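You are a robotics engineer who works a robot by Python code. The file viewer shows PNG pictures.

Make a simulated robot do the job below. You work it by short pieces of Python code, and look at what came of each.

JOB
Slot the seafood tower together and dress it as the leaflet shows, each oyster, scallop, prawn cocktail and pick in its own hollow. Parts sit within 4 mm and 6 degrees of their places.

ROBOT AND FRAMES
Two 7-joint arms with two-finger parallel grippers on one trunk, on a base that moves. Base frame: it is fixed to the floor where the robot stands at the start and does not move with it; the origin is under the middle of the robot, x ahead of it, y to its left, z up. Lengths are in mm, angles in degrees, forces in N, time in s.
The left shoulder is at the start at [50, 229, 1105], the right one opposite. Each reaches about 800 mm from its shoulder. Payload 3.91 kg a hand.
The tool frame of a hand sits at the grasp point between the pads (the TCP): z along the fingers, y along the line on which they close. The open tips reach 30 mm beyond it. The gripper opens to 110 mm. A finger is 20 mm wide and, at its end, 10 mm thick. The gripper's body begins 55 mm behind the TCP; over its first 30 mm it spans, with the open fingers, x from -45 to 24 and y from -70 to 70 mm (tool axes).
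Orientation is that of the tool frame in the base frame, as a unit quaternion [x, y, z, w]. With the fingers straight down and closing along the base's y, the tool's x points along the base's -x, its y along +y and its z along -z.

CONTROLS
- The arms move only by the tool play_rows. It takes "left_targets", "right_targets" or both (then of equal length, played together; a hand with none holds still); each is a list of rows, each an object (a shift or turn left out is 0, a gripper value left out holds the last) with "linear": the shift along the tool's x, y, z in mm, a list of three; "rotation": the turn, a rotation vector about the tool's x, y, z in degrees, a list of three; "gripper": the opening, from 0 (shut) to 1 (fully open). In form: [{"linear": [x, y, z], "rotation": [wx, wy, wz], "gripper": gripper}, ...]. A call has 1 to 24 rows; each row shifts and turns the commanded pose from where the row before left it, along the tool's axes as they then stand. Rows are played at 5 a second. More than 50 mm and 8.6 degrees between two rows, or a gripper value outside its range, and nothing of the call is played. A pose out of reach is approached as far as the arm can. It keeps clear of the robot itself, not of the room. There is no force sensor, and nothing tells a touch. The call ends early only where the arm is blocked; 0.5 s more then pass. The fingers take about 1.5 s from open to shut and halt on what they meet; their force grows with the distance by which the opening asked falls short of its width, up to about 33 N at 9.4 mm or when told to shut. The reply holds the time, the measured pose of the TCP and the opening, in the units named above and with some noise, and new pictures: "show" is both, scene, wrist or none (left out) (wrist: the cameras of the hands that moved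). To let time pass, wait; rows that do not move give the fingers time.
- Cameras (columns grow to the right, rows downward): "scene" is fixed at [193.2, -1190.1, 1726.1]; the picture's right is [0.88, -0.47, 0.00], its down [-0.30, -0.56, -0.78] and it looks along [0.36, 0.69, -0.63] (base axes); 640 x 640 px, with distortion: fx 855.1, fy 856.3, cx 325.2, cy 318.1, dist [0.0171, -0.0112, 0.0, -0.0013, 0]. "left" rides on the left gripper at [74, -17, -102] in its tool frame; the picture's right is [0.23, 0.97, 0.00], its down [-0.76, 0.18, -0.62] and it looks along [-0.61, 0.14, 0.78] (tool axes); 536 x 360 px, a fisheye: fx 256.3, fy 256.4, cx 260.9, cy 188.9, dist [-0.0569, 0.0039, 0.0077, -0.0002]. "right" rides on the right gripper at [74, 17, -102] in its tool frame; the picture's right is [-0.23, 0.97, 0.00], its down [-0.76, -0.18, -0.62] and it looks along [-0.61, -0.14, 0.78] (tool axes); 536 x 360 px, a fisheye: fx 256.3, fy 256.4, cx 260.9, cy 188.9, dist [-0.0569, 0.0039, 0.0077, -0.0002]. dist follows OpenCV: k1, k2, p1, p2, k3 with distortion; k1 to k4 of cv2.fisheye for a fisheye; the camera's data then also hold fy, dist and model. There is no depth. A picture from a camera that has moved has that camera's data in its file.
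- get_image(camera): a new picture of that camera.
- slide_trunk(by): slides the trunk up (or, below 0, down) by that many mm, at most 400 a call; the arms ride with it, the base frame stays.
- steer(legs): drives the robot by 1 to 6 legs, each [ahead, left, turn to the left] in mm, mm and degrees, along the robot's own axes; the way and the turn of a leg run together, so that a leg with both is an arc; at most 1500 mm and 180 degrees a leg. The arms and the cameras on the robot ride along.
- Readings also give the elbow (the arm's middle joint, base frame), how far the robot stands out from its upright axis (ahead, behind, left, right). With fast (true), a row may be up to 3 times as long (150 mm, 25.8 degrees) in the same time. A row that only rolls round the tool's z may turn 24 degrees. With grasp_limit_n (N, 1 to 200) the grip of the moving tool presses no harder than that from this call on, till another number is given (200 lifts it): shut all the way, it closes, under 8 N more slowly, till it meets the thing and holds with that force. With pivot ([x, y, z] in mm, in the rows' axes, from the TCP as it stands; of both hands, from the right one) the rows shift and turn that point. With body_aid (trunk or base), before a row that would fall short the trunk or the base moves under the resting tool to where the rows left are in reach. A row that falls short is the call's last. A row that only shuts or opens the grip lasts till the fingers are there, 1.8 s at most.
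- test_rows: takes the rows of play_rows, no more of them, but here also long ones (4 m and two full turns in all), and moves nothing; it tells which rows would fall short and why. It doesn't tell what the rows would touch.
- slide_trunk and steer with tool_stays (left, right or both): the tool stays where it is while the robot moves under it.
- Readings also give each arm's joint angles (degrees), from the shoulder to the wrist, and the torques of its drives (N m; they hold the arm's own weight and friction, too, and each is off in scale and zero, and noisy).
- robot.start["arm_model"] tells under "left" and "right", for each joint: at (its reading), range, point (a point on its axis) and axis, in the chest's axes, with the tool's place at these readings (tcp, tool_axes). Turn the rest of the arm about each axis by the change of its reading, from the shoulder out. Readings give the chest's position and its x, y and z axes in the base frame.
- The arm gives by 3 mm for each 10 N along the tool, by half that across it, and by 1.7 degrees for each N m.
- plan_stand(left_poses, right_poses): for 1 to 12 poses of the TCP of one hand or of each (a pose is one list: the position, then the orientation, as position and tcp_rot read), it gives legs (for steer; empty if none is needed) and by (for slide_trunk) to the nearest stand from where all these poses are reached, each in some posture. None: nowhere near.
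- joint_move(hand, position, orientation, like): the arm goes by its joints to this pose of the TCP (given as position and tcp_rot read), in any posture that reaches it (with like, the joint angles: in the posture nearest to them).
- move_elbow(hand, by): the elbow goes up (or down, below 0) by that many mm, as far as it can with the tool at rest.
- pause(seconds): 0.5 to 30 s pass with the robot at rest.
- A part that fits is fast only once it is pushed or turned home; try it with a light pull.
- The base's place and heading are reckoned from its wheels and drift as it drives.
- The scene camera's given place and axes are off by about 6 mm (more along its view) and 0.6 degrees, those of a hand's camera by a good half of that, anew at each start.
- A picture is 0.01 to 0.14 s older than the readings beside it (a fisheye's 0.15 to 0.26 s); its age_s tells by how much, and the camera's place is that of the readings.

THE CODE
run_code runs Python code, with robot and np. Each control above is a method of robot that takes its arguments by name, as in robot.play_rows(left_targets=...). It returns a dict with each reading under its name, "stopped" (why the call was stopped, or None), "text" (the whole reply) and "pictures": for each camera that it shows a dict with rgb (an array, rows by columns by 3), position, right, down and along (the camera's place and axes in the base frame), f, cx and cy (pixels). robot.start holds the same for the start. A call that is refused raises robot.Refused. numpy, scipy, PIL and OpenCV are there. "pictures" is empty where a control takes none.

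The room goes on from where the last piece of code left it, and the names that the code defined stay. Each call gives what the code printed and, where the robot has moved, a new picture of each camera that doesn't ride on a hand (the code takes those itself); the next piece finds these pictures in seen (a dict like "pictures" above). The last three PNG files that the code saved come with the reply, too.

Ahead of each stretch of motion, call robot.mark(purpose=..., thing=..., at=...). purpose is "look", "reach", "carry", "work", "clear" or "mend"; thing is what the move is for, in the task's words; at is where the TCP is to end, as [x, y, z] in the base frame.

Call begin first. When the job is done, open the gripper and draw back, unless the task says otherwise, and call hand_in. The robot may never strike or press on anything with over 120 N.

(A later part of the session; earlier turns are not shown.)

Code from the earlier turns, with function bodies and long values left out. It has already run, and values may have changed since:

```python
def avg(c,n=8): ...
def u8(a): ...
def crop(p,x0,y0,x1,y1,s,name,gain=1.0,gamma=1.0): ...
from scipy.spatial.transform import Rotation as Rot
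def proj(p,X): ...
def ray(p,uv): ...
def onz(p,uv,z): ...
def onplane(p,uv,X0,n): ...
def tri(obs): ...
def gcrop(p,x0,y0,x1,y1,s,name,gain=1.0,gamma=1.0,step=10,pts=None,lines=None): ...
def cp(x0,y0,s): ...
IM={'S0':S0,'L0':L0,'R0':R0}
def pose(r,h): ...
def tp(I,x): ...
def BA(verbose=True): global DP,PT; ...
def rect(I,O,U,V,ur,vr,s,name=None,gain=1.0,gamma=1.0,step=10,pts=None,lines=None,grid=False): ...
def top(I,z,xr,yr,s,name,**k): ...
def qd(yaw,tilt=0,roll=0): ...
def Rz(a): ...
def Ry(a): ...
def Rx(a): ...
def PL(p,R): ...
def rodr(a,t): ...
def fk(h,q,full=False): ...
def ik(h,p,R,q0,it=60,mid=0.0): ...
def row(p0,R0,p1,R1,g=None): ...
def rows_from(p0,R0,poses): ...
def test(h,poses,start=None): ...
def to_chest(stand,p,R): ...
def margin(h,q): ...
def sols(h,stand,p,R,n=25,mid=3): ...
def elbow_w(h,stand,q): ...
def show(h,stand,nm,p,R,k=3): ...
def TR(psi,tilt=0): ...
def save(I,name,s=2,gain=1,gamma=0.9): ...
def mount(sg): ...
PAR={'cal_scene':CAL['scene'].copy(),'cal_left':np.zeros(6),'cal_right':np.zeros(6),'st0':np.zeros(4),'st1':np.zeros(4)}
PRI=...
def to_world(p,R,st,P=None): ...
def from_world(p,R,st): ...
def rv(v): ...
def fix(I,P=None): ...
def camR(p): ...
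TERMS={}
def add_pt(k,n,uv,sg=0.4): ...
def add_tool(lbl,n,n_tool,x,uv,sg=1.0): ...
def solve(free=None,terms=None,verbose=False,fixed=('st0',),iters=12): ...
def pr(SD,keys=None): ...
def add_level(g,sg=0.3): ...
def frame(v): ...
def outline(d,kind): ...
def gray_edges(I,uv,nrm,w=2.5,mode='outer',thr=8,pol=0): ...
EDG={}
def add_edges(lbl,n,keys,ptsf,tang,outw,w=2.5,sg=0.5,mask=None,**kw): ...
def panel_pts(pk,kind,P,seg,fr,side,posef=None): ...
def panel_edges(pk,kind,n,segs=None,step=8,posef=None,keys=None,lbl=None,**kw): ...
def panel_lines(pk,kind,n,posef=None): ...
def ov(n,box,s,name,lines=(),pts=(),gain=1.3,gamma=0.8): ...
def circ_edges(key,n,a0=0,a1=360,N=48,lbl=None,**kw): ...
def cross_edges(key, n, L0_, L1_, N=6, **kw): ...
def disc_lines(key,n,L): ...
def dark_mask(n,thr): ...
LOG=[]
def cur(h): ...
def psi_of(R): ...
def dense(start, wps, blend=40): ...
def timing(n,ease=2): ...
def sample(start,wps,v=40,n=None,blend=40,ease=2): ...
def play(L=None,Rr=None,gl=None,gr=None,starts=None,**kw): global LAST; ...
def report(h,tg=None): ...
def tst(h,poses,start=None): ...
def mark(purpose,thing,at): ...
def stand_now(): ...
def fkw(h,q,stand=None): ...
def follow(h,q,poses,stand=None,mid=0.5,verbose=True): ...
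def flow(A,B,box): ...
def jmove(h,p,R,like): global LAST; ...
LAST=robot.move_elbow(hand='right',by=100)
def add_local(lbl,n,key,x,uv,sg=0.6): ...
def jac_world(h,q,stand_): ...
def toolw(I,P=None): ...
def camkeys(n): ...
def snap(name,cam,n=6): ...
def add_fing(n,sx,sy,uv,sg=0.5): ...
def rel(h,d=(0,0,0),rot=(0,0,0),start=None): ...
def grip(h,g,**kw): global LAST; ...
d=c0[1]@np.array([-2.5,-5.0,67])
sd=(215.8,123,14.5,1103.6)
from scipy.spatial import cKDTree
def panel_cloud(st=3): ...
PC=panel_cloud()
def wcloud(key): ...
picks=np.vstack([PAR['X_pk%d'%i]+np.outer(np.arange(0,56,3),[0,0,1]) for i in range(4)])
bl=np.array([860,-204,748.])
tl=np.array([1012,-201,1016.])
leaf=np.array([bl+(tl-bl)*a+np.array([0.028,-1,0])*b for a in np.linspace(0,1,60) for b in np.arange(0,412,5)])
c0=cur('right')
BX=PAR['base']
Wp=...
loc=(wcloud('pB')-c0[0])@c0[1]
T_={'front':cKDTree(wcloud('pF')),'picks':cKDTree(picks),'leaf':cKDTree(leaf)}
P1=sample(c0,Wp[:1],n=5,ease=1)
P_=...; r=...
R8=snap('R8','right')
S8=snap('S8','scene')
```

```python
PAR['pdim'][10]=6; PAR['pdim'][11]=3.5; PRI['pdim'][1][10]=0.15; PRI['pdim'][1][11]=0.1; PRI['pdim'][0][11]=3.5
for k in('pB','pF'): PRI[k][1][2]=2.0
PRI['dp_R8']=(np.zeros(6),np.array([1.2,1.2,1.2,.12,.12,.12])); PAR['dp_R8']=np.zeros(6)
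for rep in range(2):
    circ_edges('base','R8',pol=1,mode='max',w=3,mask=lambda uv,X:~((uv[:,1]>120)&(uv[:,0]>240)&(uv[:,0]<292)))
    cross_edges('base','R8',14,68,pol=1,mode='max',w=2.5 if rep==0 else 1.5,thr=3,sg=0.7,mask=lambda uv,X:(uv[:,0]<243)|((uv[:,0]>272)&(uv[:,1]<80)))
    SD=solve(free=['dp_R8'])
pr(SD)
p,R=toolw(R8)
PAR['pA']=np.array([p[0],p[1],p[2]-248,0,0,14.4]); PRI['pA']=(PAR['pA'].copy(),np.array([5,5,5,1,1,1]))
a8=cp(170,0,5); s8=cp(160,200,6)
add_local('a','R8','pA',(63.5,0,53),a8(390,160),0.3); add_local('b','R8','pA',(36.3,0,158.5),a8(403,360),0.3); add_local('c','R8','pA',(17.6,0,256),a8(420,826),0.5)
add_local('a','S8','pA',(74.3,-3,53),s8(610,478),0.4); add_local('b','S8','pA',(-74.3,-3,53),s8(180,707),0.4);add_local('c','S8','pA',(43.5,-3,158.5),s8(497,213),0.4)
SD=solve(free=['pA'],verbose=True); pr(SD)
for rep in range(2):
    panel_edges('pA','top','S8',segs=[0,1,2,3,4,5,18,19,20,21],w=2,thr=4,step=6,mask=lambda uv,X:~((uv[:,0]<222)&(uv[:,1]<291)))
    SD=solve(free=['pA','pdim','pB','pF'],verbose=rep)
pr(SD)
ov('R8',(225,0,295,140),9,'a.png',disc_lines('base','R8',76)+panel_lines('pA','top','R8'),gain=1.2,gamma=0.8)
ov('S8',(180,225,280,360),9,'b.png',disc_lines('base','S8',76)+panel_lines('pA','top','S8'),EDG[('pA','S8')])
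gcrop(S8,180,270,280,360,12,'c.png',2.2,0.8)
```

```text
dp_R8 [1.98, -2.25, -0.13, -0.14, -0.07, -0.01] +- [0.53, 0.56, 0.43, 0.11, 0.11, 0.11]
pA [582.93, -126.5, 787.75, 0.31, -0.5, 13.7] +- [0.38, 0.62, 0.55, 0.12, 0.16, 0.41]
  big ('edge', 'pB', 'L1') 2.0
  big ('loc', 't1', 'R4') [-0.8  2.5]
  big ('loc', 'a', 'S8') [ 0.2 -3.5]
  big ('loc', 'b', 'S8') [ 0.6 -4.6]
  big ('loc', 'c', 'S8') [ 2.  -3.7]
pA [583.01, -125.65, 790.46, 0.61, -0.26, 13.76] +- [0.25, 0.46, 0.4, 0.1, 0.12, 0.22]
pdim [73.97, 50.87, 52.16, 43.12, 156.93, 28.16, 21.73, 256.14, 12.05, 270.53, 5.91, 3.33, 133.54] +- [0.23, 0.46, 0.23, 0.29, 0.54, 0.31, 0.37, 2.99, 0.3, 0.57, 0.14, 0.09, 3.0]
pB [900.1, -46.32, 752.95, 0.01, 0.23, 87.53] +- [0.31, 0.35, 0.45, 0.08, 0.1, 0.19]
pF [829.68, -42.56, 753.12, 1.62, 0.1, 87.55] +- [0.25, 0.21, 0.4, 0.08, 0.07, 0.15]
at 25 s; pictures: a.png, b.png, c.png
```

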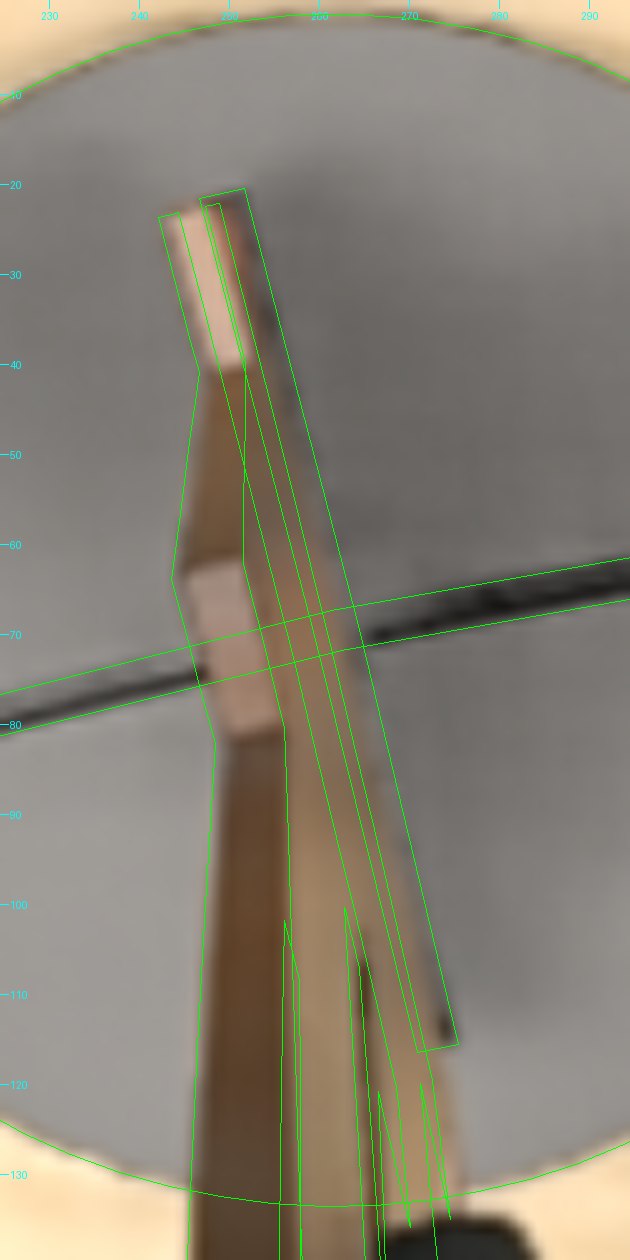

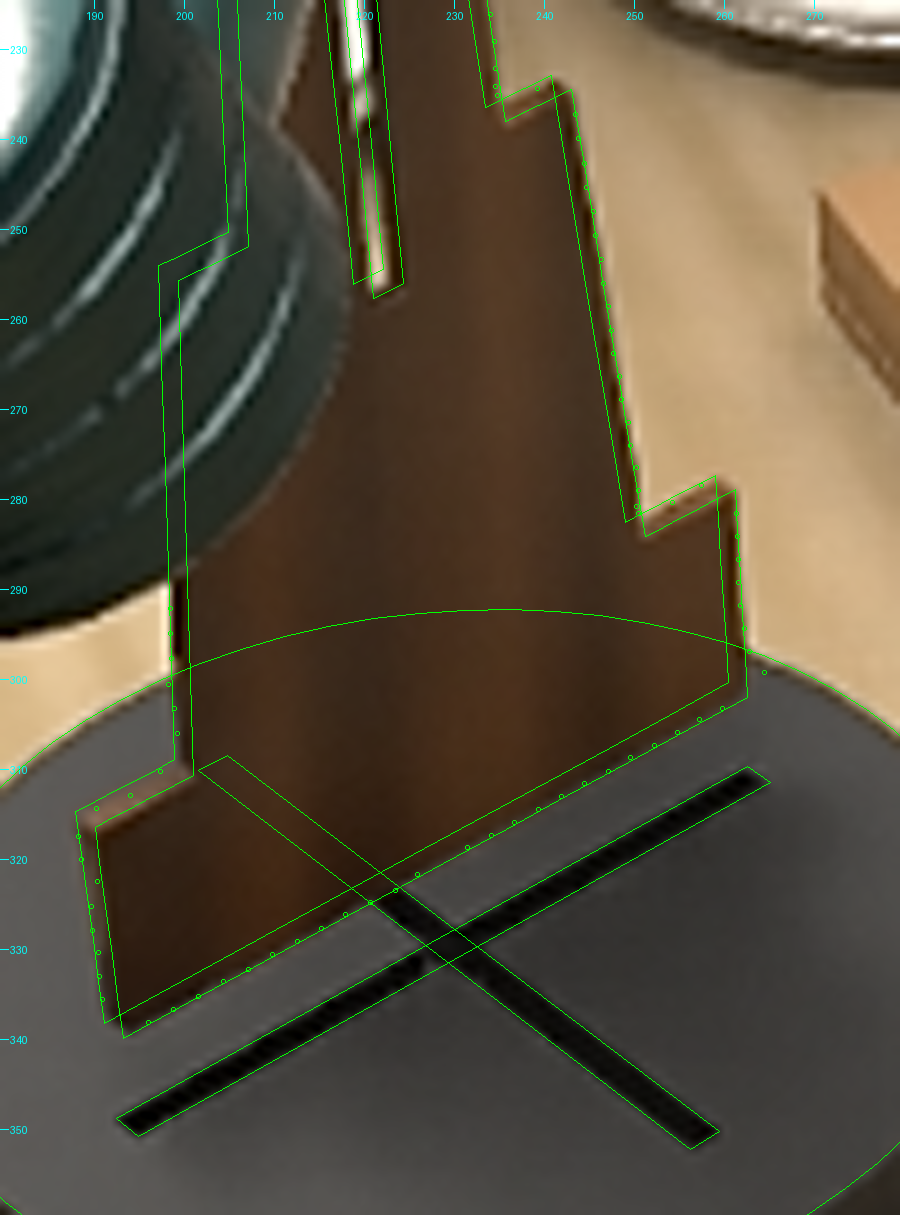

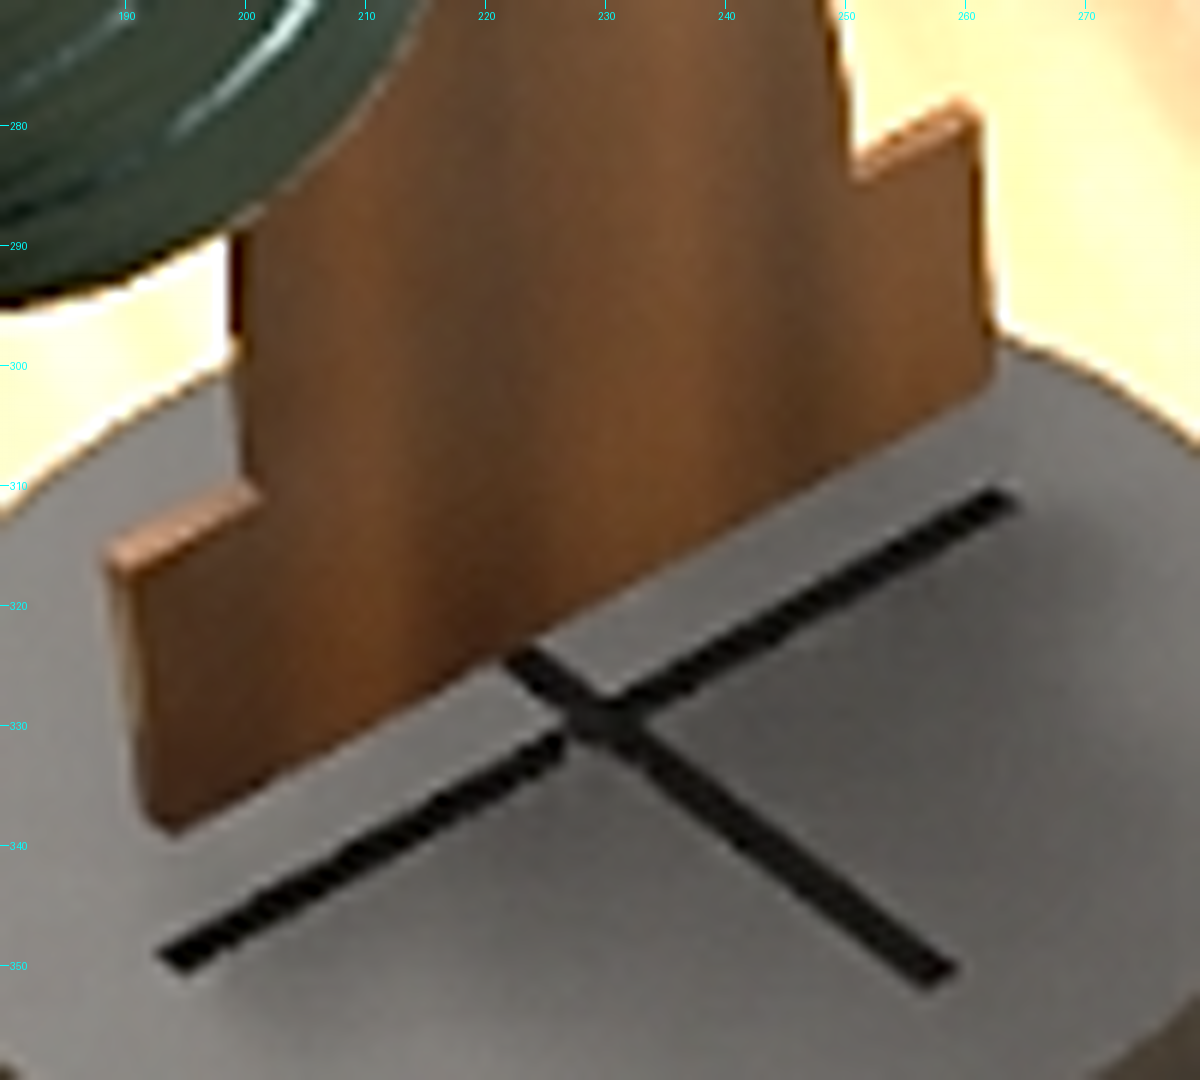

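```python
for k in 'abc': TERMS.pop(('loc',k,'S8'))
PRI['pA']=(np.array([583,-128,790,0,0,14.4]),np.array([5,5,5,.3,.5,.5]))
def line_edges(lbl,n,key,A,B,outw,N=8,**kw):
    L=np.linspace(np.array(A,float),np.array(B,float),N); p,R=frame(PAR[key]); t=R@(L[-1]-L[0]); t/=np.linalg.norm(t)
    def pts(P):
        p,R=frame(P[key]); return p+L@R.T
    return add_edges(lbl,n,[key],pts,np.tile(t,(N,1)),np.tile(R@np.array(outw,float),(N,1)),**kw)
def hand_panel_edges(n,key):
    line_edges('e1',n,key,(70,3,52),(56,3,52),(0,1,0),4,w=1.5,mode='max',sg=0.3); line_edges('e2',n,key,(70,-3,52),(56,-3,52),(0,-1,0),4,w=1.5,mode='max',sg=0.3)
    line_edges('e3',n,key,(41,3,157),(31,3,157),(0,1,0),4,w=1.5,mode='max',sg=0.4,thr=3); line_edges('e4',n,key,(41,-3,157),(31,-3,157),(0,-1,0),4,w=1.5,mode='max',sg=0.4,thr=3)
    line_edges('e5',n,key,(65,-3,0),(-60,-3,0),(0,-1,0),14,w=1.8,mode='max',sg=0.4,thr=3)
    line_edges('e6',n,key,(27,3,170),(23,3,240),(0,1,0),8,w=2,mode='max',sg=0.4,thr=3)
for rep in range(3):
    hand_panel_edges('R8','pA')
    panel_edges('pA','top','S8',segs=[0,1,2,3,4,5,18,19,20,21],w=2,thr=4,step=6,mask=lambda uv,X:~((uv[:,0]<222)&(uv[:,1]<291)))
    SD=solve(free=['pA','pdim','pB','pF'],verbose=rep==2)
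pr(SD)
def off_base(key):
    B=PAR['base']; v=PAR[key]; o=Rz(-B[4])@(v[:3]-B[:3]); print(key,'offset along/across/up',o.round(2).tolist(),'yaw',round(v[5]-B[4],2),'tilts',v[3:5].round(2).tolist()); return o
off_base('pA')
ov('R8',(225,0,295,140),9,'a.png',disc_lines('base','R8',76)+panel_lines('pA','top','R8'),np.vstack([EDG[('e%d'%i,'R8')] for i in range(1,7)]),gain=1.2,gamma=0.8)
gcrop(R8,225,0,295,140,9,'b.png',1.3,1.0)
```

```text
big ('edge', 'pB', 'L1') 2.0
  big ('loc', 't1', 'R4') [-0.9  2.6]
  big ('loc', 'b', 'R8') [0.4 4. ]
  big ('loc', 'c', 'R8') [0.5 6.8]
  big ('edge', 'e1', 'R8') [2.7 2.6 2.8 2.8]
  big ('edge', 'e4', 'R8') [2.  2.6 2.7 2.6]
pA [582.59, -127.64, 792.41, 0.23, -0.12, 14.32] +- [0.21, 0.16, 0.28, 0.04, 0.09, 0.12]
pdim [74.11, 50.62, 52.24, 43.12, 156.89, 28.17, 21.75, 256.16, 12.04, 270.42, 5.93, 3.33, 133.54] +- [0.21, 0.48, 0.23, 0.29, 0.55, 0.31, 0.37, 2.99, 0.3, 0.58, 0.14, 0.09, 3.0]
pB [900.08, -46.35, 752.94, 0.01, 0.23, 87.5] +- [0.31, 0.35, 0.45, 0.08, 0.1, 0.19]
pF [829.71, -42.56, 753.21, 1.62, 0.1, 87.53] +- [0.25, 0.21, 0.4, 0.08, 0.07, 0.15]
pA offset along/across/up [-0.41, 1.72, 21.85] yaw 0.01 tilts [0.23, -0.12]
at 25 s; pictures: a.png, b.png
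```

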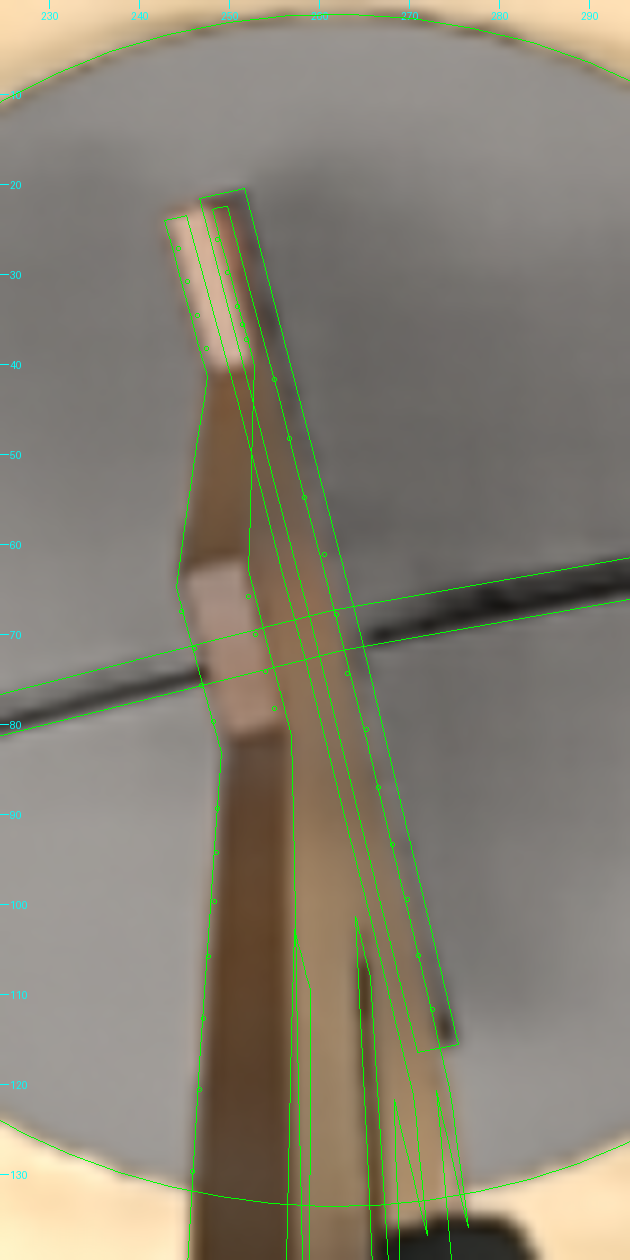

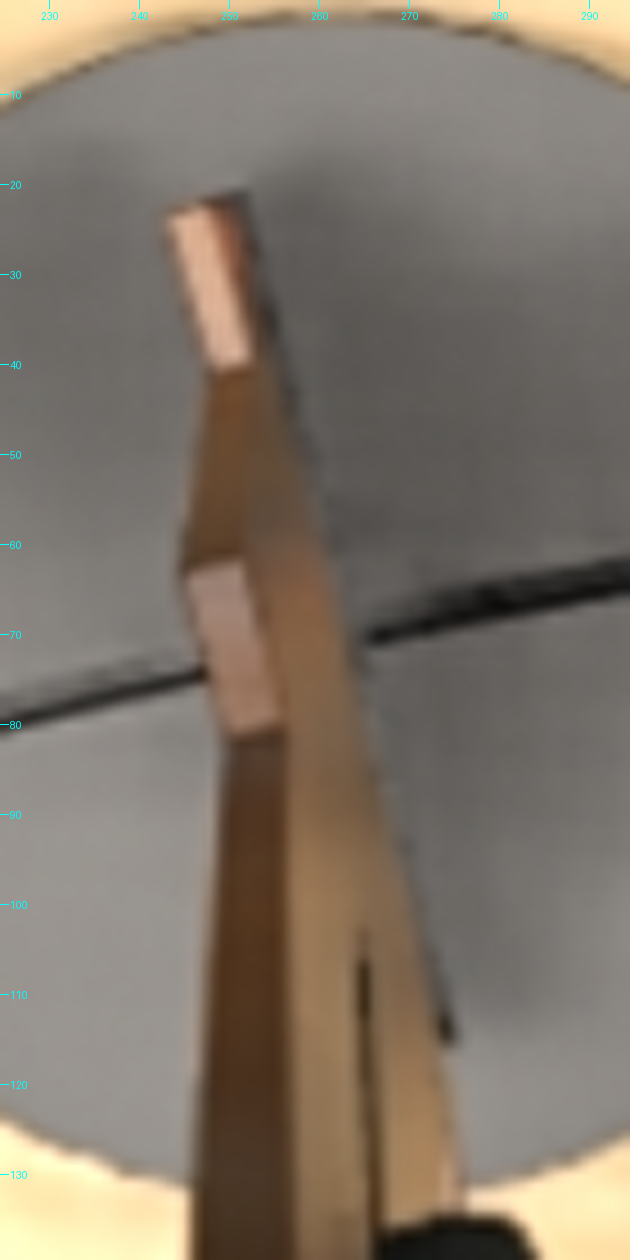

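```python
def nudge(h,d,rot=(0,0,0),n=2,g=None,**kw):
    c=cur(h); t=rel(h,d,rot,c); return play(**{('L' if h=='left' else 'Rr'):sample(c,[t],n=n,ease=1 if n>3 else 0),('gl' if h=='left' else 'gr'):g},starts={h:c},**kw)
def fit_cam_on_base(n,mask1,mask2):
    camkeys(n); PRI['dp_'+n]=(np.zeros(6),np.array([1.5,1.5,1.5,.12,.12,.12]))
    for rep in range(2):
        circ_edges('base',n,pol=1,mode='max',w=3,mask=mask1)
        cross_edges('base',n,14,68,pol=1,mode='max',w=2.5 if rep==0 else 1.5,thr=3,sg=0.7,mask=mask2)
        SD=solve(free=['dp_'+n])
    pr(SD)
d=Rz(BX[4])@np.array([0.4,-1.7,-18.5])
nudge('right',d,n=3)
R9=snap('R9','right'); S9=snap('S9','scene')
fit_cam_on_base('R9',lambda uv,X:~((uv[:,1]>120)&(uv[:,0]>228)&(uv[:,0]<295)),lambda uv,X:(uv[:,0]<243)|((uv[:,0]>272)&(uv[:,1]<80)))
PAR['pA9']=PAR['pA']+np.r_[d,0,0,0]; PRI['pA9']=(PAR['pA9'].copy(),np.array([3,3,3,.1,.2,.3]))
for rep in range(3):
    hand_panel_edges('R9','pA9')
    panel_edges('pA9','top','S9',segs=[0,1,2,3,4,5,18,19,20,21],w=2,thr=4,step=6,mask=lambda uv,X:~((uv[:,0]<222)&(uv[:,1]<296)))
    SD=solve(free=['pA9'],verbose=rep==2)
pr(SD); off_base('pA9')
ov('R9',(225,0,295,140),9,'a.png',disc_lines('base','R9',76)+panel_lines('pA9','top','R9'),gain=1.2,gamma=0.8)
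gcrop(R9,225,0,295,140,9,'b.png',1.3,1.0)
gcrop(S9,180,270,280,360,12,'c.png',2.2,0.8)
```

```text
right t=26.3 at [ 580.2 -128.3 1019.5] ypr [-165.55, -0.01, -0.04] read-cam [2.  0.7 0.3] w=5.4 err [-0.6  0.1  1.5] [0.08, 0.03, -0.01]
    q [145.1, 85.4, -122.1, 132.1, -71.5, 104.2, 47.9] tau [4.06, -6.13, 3.27, -0.79, -0.04, -0.08, 0.09] elbow [429.3, -376.2, 1130.0] chest z 1103.4
dp_R9 [1.95, -1.71, -0.61, -0.08, -0.03, -0.01] +- [0.53, 0.55, 0.41, 0.11, 0.11, 0.11]
  big ('edge', 'e2', 'R9') [2.9 2.6 2.4 2.8]
  big ('edge', 'e5', 'R9') 2.3
pA9 [583.67, -128.89, 770.11, 0.18, -0.02, 14.62] +- [0.22, 0.19, 0.29, 0.04, 0.09, 0.12]
pA9 offset along/across/up [0.33, 0.25, -0.44] yaw 0.31 tilts [0.18, -0.02]
at 26 s; pictures: scene, a.png, b.png, c.png
```

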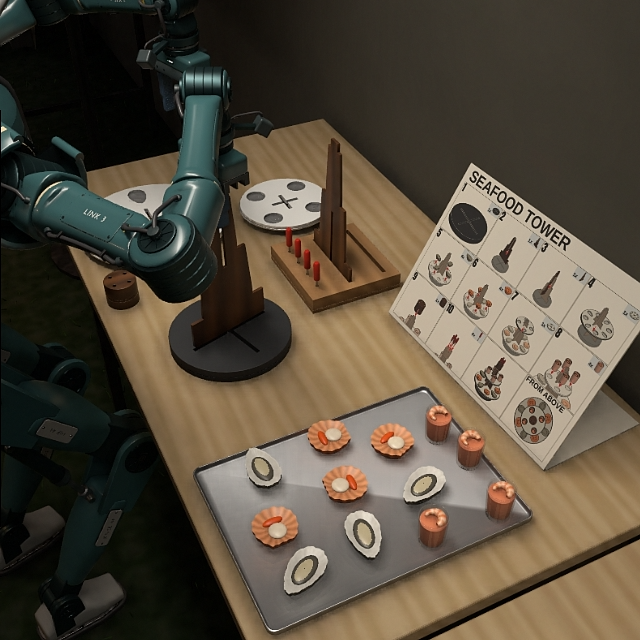

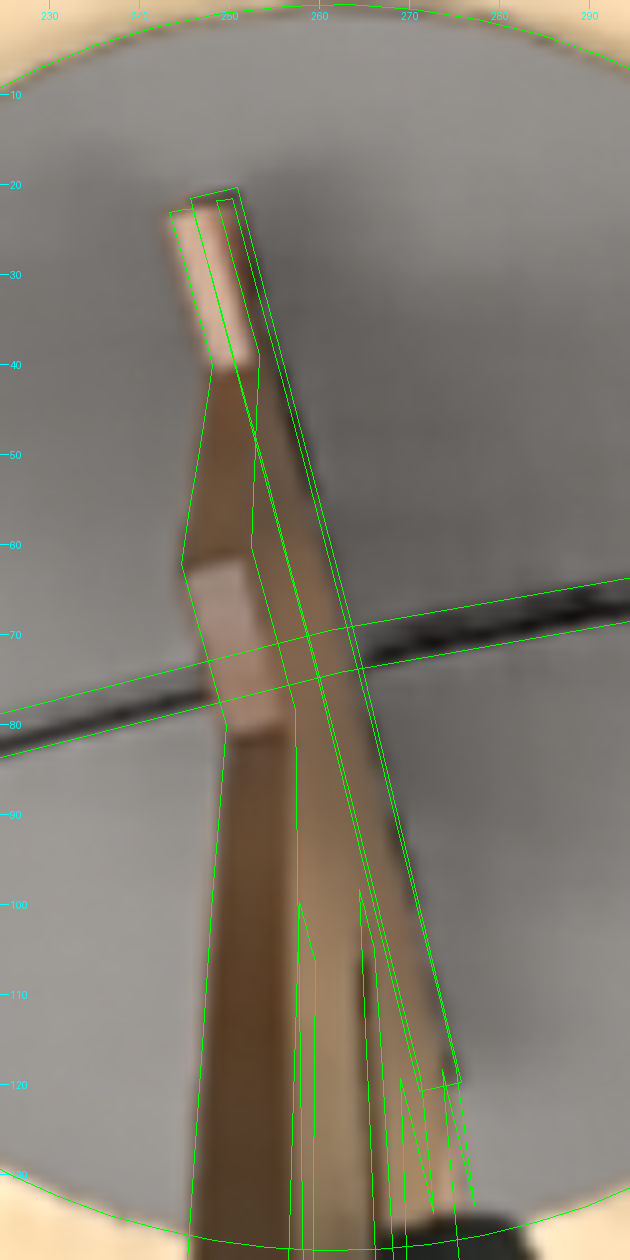

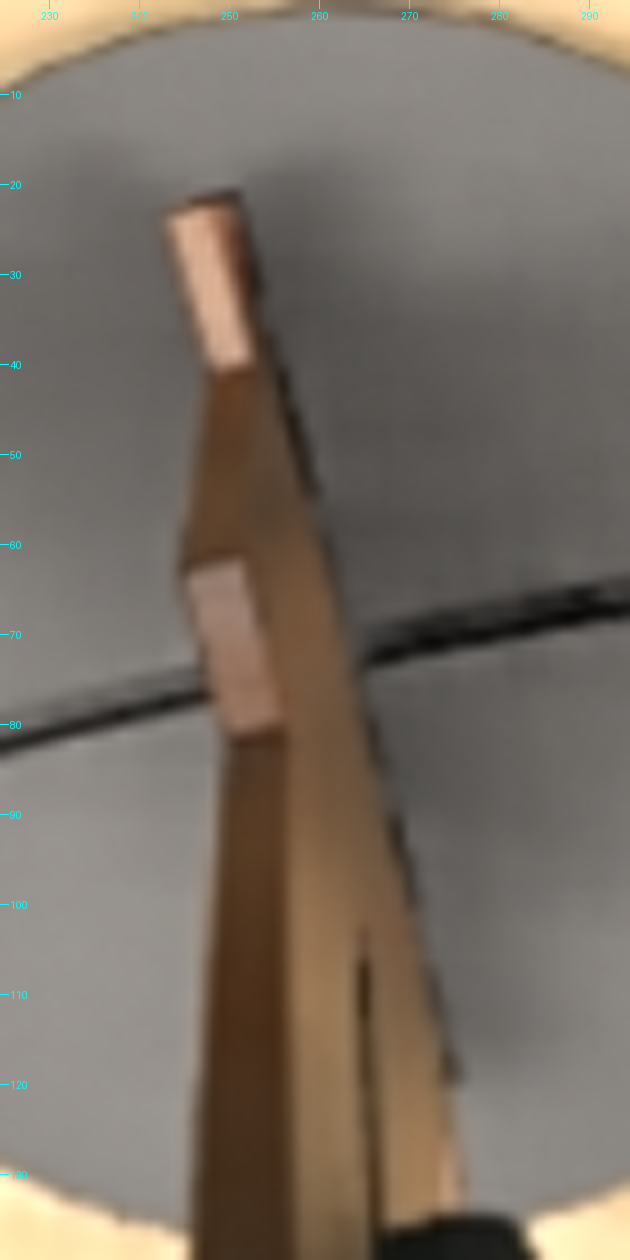

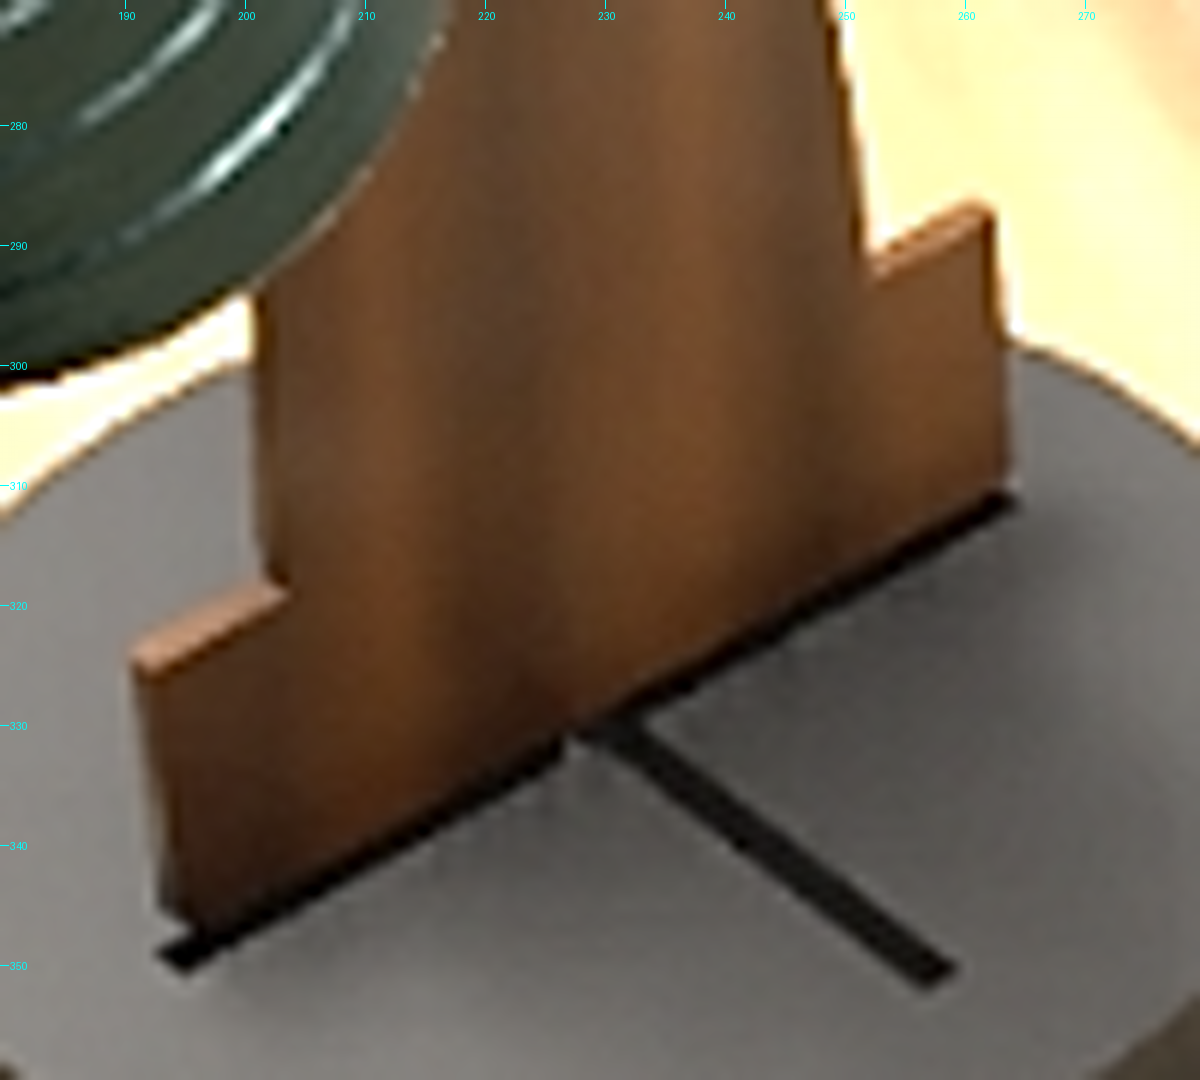

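```python
def drop(pred):
    for l in [l for l in TERMS if pred(l)]: del TERMS[l]
drop(lambda l:'pA9' in TERMS[l][0])
def inhand(key,n):
    p,R=toolw(IM[n]); a,A=frame(PAR[key]); return R.T@(a-p),R.T@A
def to_par(p,R):
    yaw=np.degrees(np.arctan2(R[1,0],R[0,0])); v=Rot.from_matrix(Rz(-yaw)@R).as_rotvec(degrees=True); return np.r_[p,v[0],v[1],yaw]
HA=inhand('pA','R8'); print(HA[0],Rot.from_matrix(HA[1]).as_euler('xyz',degrees=True))
p,R=toolw(R9); PAR['pA9']=to_par(p+R@HA[0],R@HA[1]); off_base('pA9')
def profile(I,key,z,ur,vr=(-12,12),name='a.png'):
    B=PAR[key]; U=Rz(B[4])[:,0];V=Rz(B[4])[:,1]
    a,us,vs=rect(I,(B[0],B[1],z),U,V,ur,vr,4); return vs,a.mean(1)
for n in ('R8','R9'):
  for ur in ((20,60),(-60,-20)):
    vs,pf=profile(IM[n],'base',PAR['base'][2],ur,(-8,2)); print(n,ur); print(' v   ',np.round(vs[::2],1)); print(' R-B ',np.round((pf[:,0]-pf[:,2])[::2])); print(' G   ',np.round(pf[::2,1]))
```

```text
[  0.7  -0.9 243.5] [-179.8    0.1    0. ]
pA9 offset along/across/up [-0.61, 1.38, 4.41] yaw -0.0 tilts [0.37, -0.08]
R8 (20, 60)
 v    [ 2.   1.5  1.   0.5  0.  -0.5 -1.  -1.5 -2.  -2.5 -3.  -3.5 -4.  -4.5 -5.  -5.5 -6.  -6.5 -7.  -7.5]
 R-B  [34. 32. 29. 26. 23. 19. 16. 12. 10.  8.  6.  6.  5.  5.  5.  5.  5.  5.  5.  5.]
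 G    [67. 63. 59. 57. 56. 55. 55. 54. 55. 56. 59. 62. 65. 68. 69. 70. 70. 69. 69. 69.]
R8 (-60, -20)
 v    [ 2.   1.5  1.   0.5  0.  -0.5 -1.  -1.5 -2.  -2.5 -3.  -3.5 -4.  -4.5 -5.  -5.5 -6.  -6.5 -7.  -7.5]
 R-B  [35. 33. 31. 28. 25. 22. 18. 15. 12. 10.  8.  7.  6.  5.  5.  5.  5.  5.  5.  5.]
 G    [74. 74. 74. 74. 74. 73. 73. 73. 73. 73. 74. 75. 76. 77. 78. 78. 78. 78. 79. 79.]
R9 (20, 60)
 v    [ 2.   1.5  1.   0.5  0.  -0.5 -1.  -1.5 -2.  -2.5 -3.  -3.5 -4.  -4.5 -5.  -5.5 -6.  -6.5 -7.  -7.5]
 R-B  [36. 34. 33. 30. 28. 25. 21. 18. 15. 12.  9.  7.  6.  5.  5.  5.  5.  5.  5.  5.]
 G    [70. 66. 61. 56. 51. 47. 42. 38. 37. 38. 41. 47. 53. 58. 61. 63. 63. 63. 63. 62.]
R9 (-60, -20)
 v    [ 2.   1.5  1.   0.5  0.  -0.5 -1.  -1.5 -2.  -2.5 -3.  -3.5 -4.  -4.5 -5.  -5.5 -6.  -6.5 -7.  -7.5]
 R-B  [38. 38. 36. 35. 32. 29. 26. 22. 18. 15. 12.  9.  7.  6.  5.  5.  5.  4.  4.  5.]
 G    [68. 67. 67. 66. 65. 62. 59. 56. 53. 53. 55. 59. 64. 68. 71. 73. 73. 74. 74. 74.]
at 26 s; pictures: none, as the robot has not moved
```

```python
def check_A(n):
    snap(n,'right')
    fit_cam_on_base(n,lambda uv,X:~((uv[:,1]>120)&(uv[:,0]>228)&(uv[:,0]<295)),lambda uv,X:(uv[:,0]<243)|((uv[:,0]>272)&(uv[:,1]<85)))
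    p,R=toolw(IM[n]); PAR['pAn']=to_par(p+R@HA[0],R@HA[1]); o=off_base('pAn')
    print('in-hand slip px',np.round(flow(R9,IM[n],(240,52,258,90)).astype(float),2).tolist(),np.round(flow(R9,IM[n],(240,145,275,215)).astype(float),2).tolist())
    return o
nudge('right',Rz(BX[4])@np.array([0.6,-1.5,-1.5]),n=1)
o=check_A('R10')
for ur in ((20,60),(-60,-20)):
    vs,pf=profile(IM['R10'],'base',PAR['base'][2],ur,(-8,2)); print(' v   ',np.round(vs[::2],1)); print(' R-B ',np.round((pf[:,0]-pf[:,2])[::2])); print(' G   ',np.round(pf[::2,1]))
S10=snap('S10','scene'); gcrop(S10,180,270,280,360,12,'c.png',2.2,0.8)
```

```text
right t=26.8 at [ 582.2 -130.6 1017.1] ypr [-165.59, 0.0, 0.07] read-cam [-0.8 -0.4  1.4] w=5.4 err [ 1.1 -1.  -0.9] [-0.1, -0.04, -0.04]
    q [144.9, 85.8, -122.1, 132.0, -71.9, 104.3, 47.6] tau [4.21, -6.44, 3.46, -1.12, 0.0, 0.1, 0.06] elbow [428.3, -379.1, 1130.5] chest z 1103.4
dp_R10 [0.84, -0.79, -0.22, -0.05, 0.0, -0.01] +- [0.52, 0.55, 0.42, 0.11, 0.11, 0.11]
pAn offset along/across/up [-0.07, -0.48, 2.34] yaw -0.04 tilts [0.31, -0.08]
in-hand slip px [0.01, 0.5] [0.0, 0.01]
 v    [ 2.   1.5  1.   0.5  0.  -0.5 -1.  -1.5 -2.  -2.5 -3.  -3.5 -4.  -4.5 -5.  -5.5 -6.  -6.5 -7.  -7.5]
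 R-B  [40. 39. 39. 38. 37. 36. 34. 32. 29. 26. 22. 18. 15. 12.  9.  7.  6.  5.  5.  5.]
 G    [74. 75. 75. 74. 71. 67. 63. 58. 54. 52. 52. 54. 57. 60. 62. 63. 64. 64. 64. 64.]
 v    [ 2.   1.5  1.   0.5  0.  -0.5 -1.  -1.5 -2.  -2.5 -3.  -3.5 -4.  -4.5 -5.  -5.5 -6.  -6.5 -7.  -7.5]
 R-B  [41. 41. 41. 40. 39. 38. 37. 35. 32. 29. 25. 22. 18. 14. 11.  9.  7.  6.  6.  5.]
 G    [73. 72. 72. 71. 71. 70. 69. 68. 67. 67. 66. 67. 68. 70. 71. 73. 74. 74. 74. 75.]
at 27 s; pictures: scene, c.png
```

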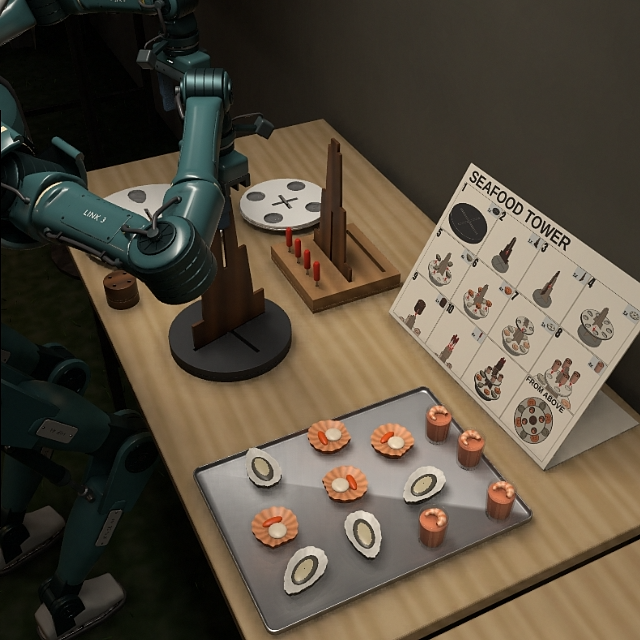

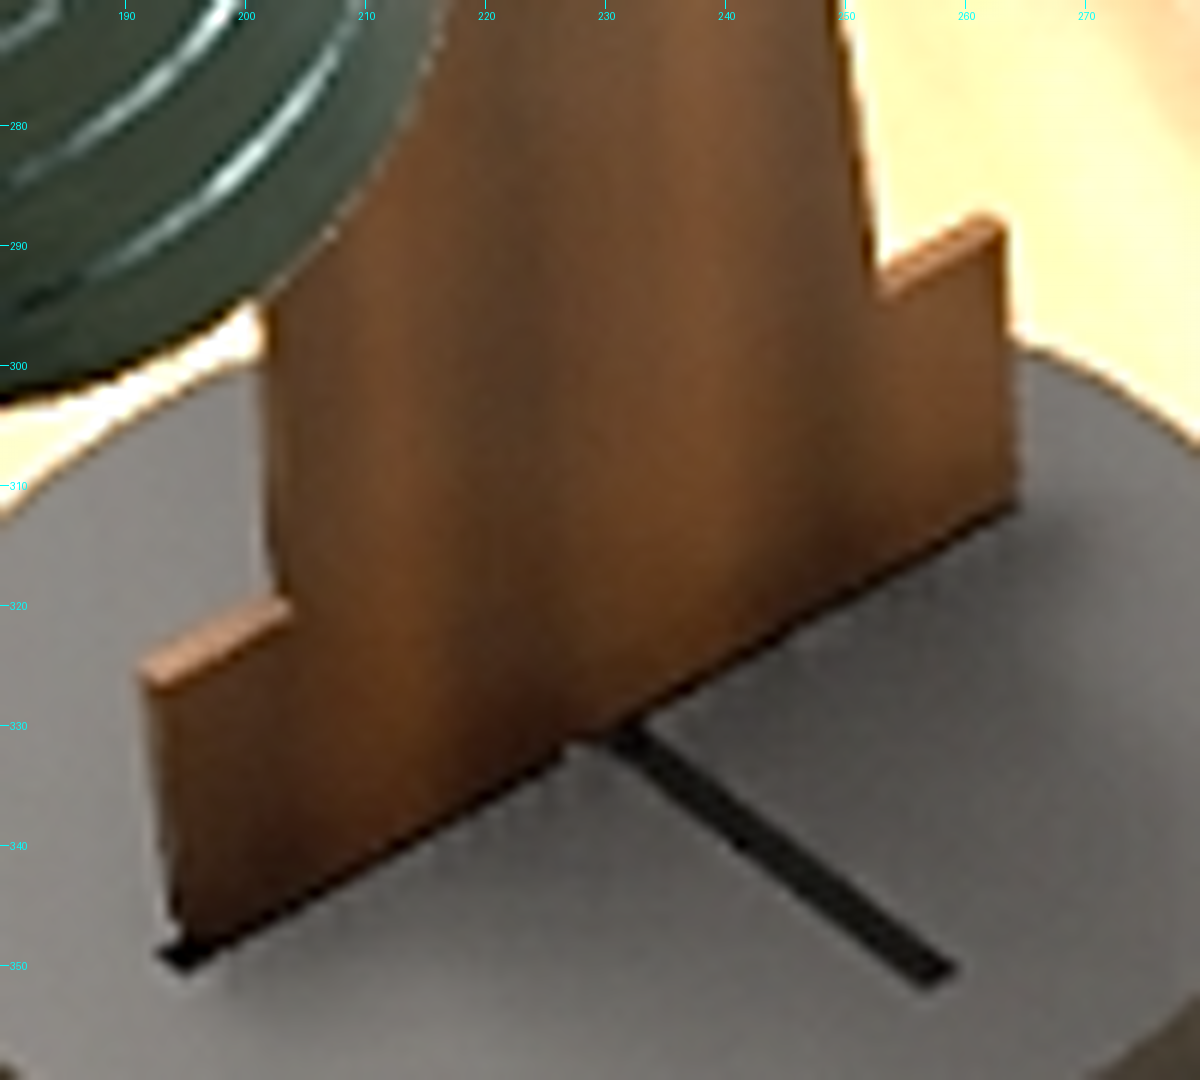

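```python
nudge('right',Rz(BX[4])@np.array([0,0.2,-9]),n=2)
o=check_A('R11')
S11=snap('S11','scene'); gcrop(S11,180,270,280,360,10,'c.png',2.2,0.8)
```

```text
right t=27.7 at [ 583.1 -133.  1009.6] ypr [-165.61, -0.14, -0.16] read-cam [-0.9  2.5  0.4] w=5.4 err [ 0.9 -2.6  1.6] [0.18, 0.2, -0.02]
    q [143.7, 86.5, -122.6, 132.4, -73.2, 103.4, 47.2] tau [4.22, -6.31, 3.41, -0.61, -0.22, 0.02, 0.13] elbow [429.9, -378.7, 1125.8] chest z 1103.4
dp_R11 [0.75, 0.74, -1.09, -0.01, -0.0, -0.02] +- [0.51, 0.54, 0.4, 0.11, 0.11, 0.11]
pAn offset along/across/up [-0.15, -0.37, -5.97] yaw -0.07 tilts [0.57, 0.06]
in-hand slip px [0.08, 1.29] [0.04, -0.07]
at 28 s; pictures: scene, c.png
```

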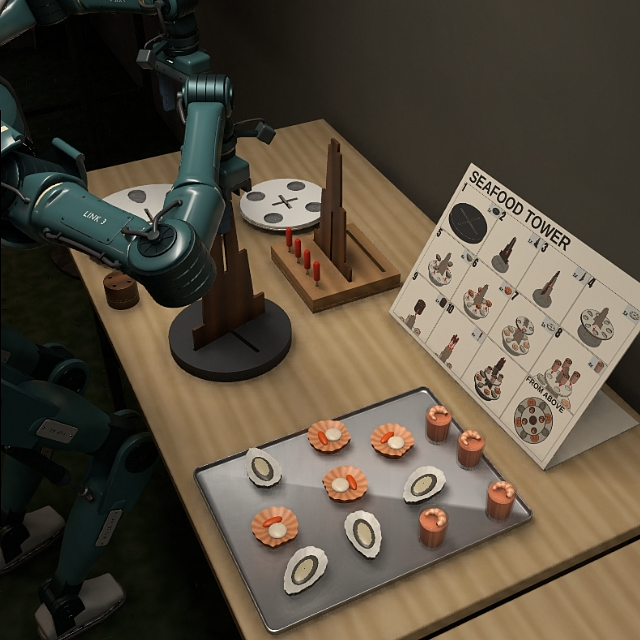

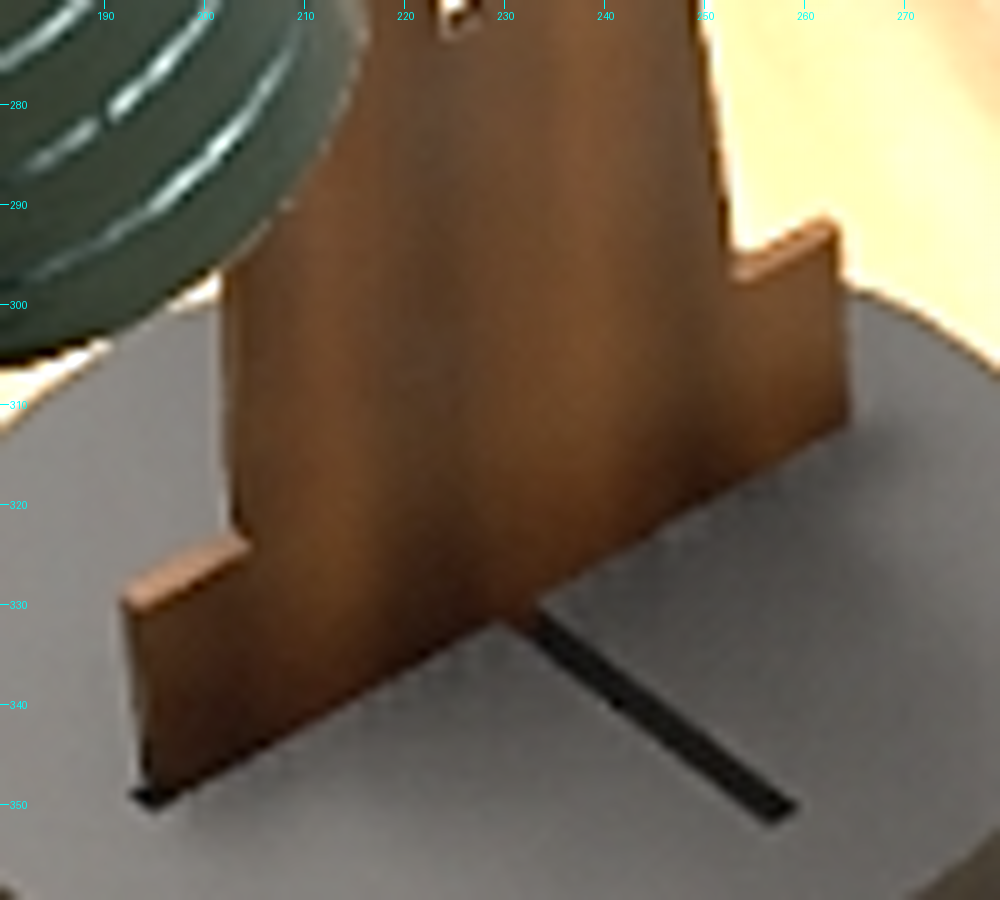

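```python
nudge('right',Rz(BX[4])@np.array([0,1.2,-14]),n=3)
o=check_A('R12')
S12=snap('S12','scene'); gcrop(S12,180,270,280,360,10,'c.png',2.2,0.8)
print(flow(S11,S12,(246,284,268,300)),flow(S11,S12,(186,322,208,338)))
```

```text
right t=28.6 at [ 582.1 -129.2 1002.8] ypr [-165.62, 0.07, 0.18] read-cam [-2.1  0.3 -0.6] w=5.9 err [-0.7  2.6  7.2] [-0.27, -0.29, -0.01]
    q [142.4, 86.8, -123.0, 133.2, -74.7, 102.3, 47.4] tau [1.28, -5.8, 1.1, -0.09, -0.44, -0.64, 0.14] elbow [431.2, -375.4, 1123.8] chest z 1103.5
dp_R12 [0.61, -1.21, -2.14, -0.07, 0.0, -0.0] +- [0.49, 0.52, 0.38, 0.11, 0.11, 0.11]
pAn offset along/across/up [0.02, -0.01, -13.81] yaw -0.06 tilts [0.18, -0.13]
in-hand slip px [0.36, 2.5] [0.05, -0.07]
[-0.1  1.6] [0.2 3.6]
at 29 s; pictures: scene, c.png
```

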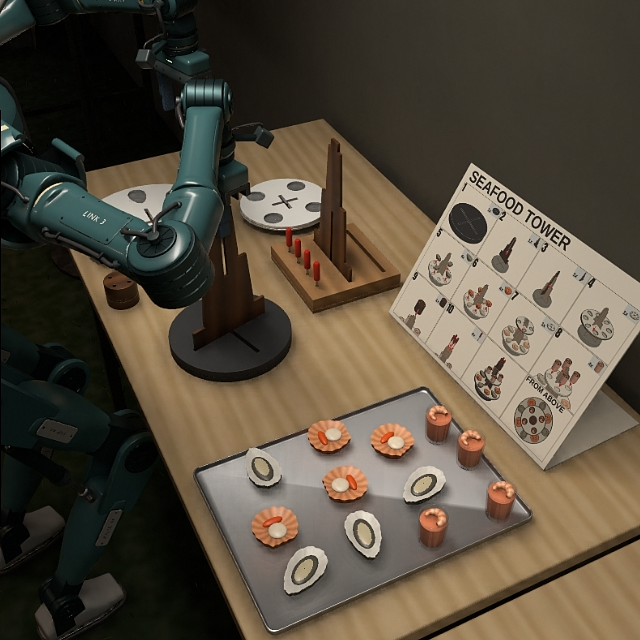

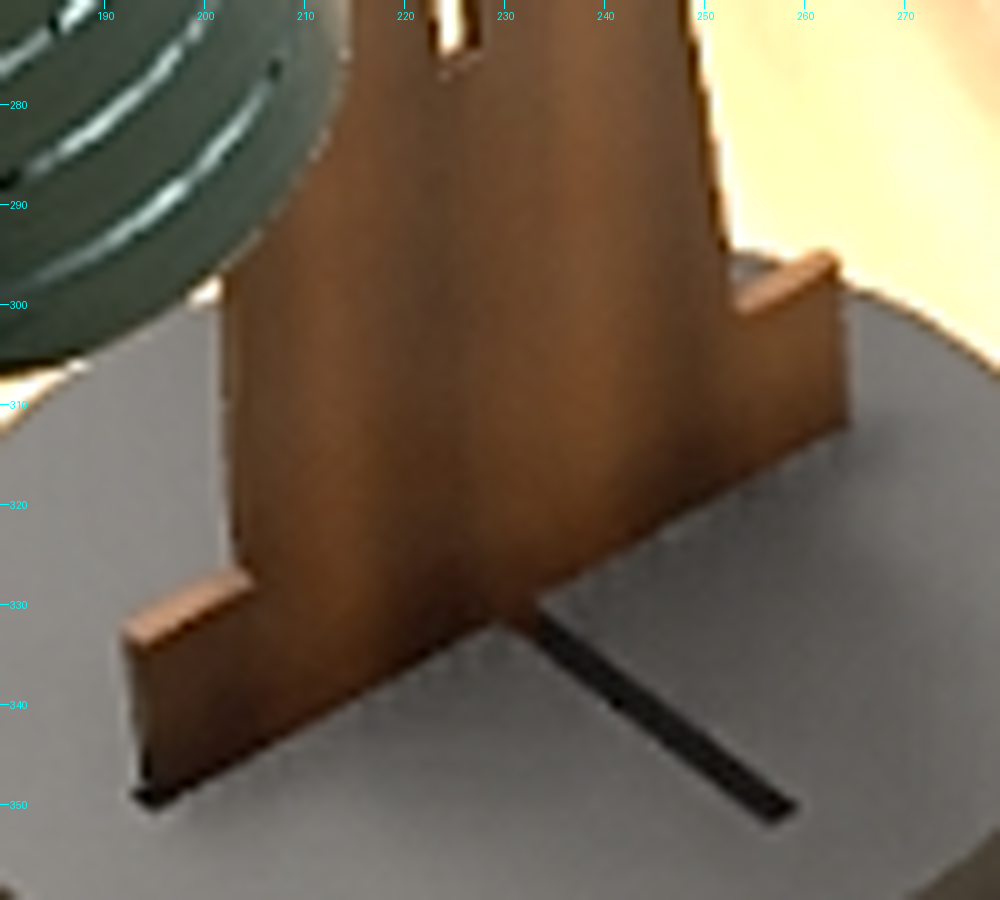

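```python
c=cur('right')
mark('clear','first upright panel',c[0]+[0,0,75])
P_=[(c[0]+[0,0,5],c[1]),(c[0]+[0,0,5],c[1])]+sample((c[0]+[0,0,5],c[1]),[(c[0]+[0,0,85],c[1])],n=4,ease=1)
play(Rr=P_,gr=[None,0.3,None,None,None,None],starts={'right':c})
R13=snap('R13','right'); S13=snap('S13','scene')
fit_cam_on_base('R13',lambda uv,X:~((uv[:,1]>105)&(uv[:,0]>228)&(uv[:,0]<295)),lambda uv,X:(uv[:,0]<243)|((uv[:,0]>272)&(uv[:,1]<85)))
PAR['pA1']=np.array([BX[0],BX[1],756.7,0,0,BX[4]]); PRI['pA1']=(PAR['pA1'].copy(),np.array([.4,.4,1.5,2,.1,.2]))
ov('R13',(200,0,330,200),6,'a.png',disc_lines('base','R13',76)+panel_lines('pA1','top','R13'),gain=1.2,gamma=0.8)
ov('S13',(170,170,300,360),6,'b.png',panel_lines('pA1','top','S13'))
```

```text
right t=30.7 at [ 584.9 -130.4 1080.6] ypr [-165.52, 0.09, 0.2] read-cam [-0.1  0.7  2.5] w=32.6 err [ 2.8 -1.2 -7.2] [-0.02, -0.03, 0.1]
    q [149.7, 80.1, -117.0, 125.5, -63.1, 110.2, 48.0] tau [4.05, -6.81, 3.21, -1.49, -0.05, 0.13, 0.07] elbow [442.8, -368.3, 1160.2] chest z 1103.2
dp_R13 [0.19, -0.47, -2.27, -0.04, 0.0, -0.01] +- [0.62, 0.64, 0.54, 0.11, 0.11, 0.11]
at 31 s; pictures: scene, a.png, b.png
```

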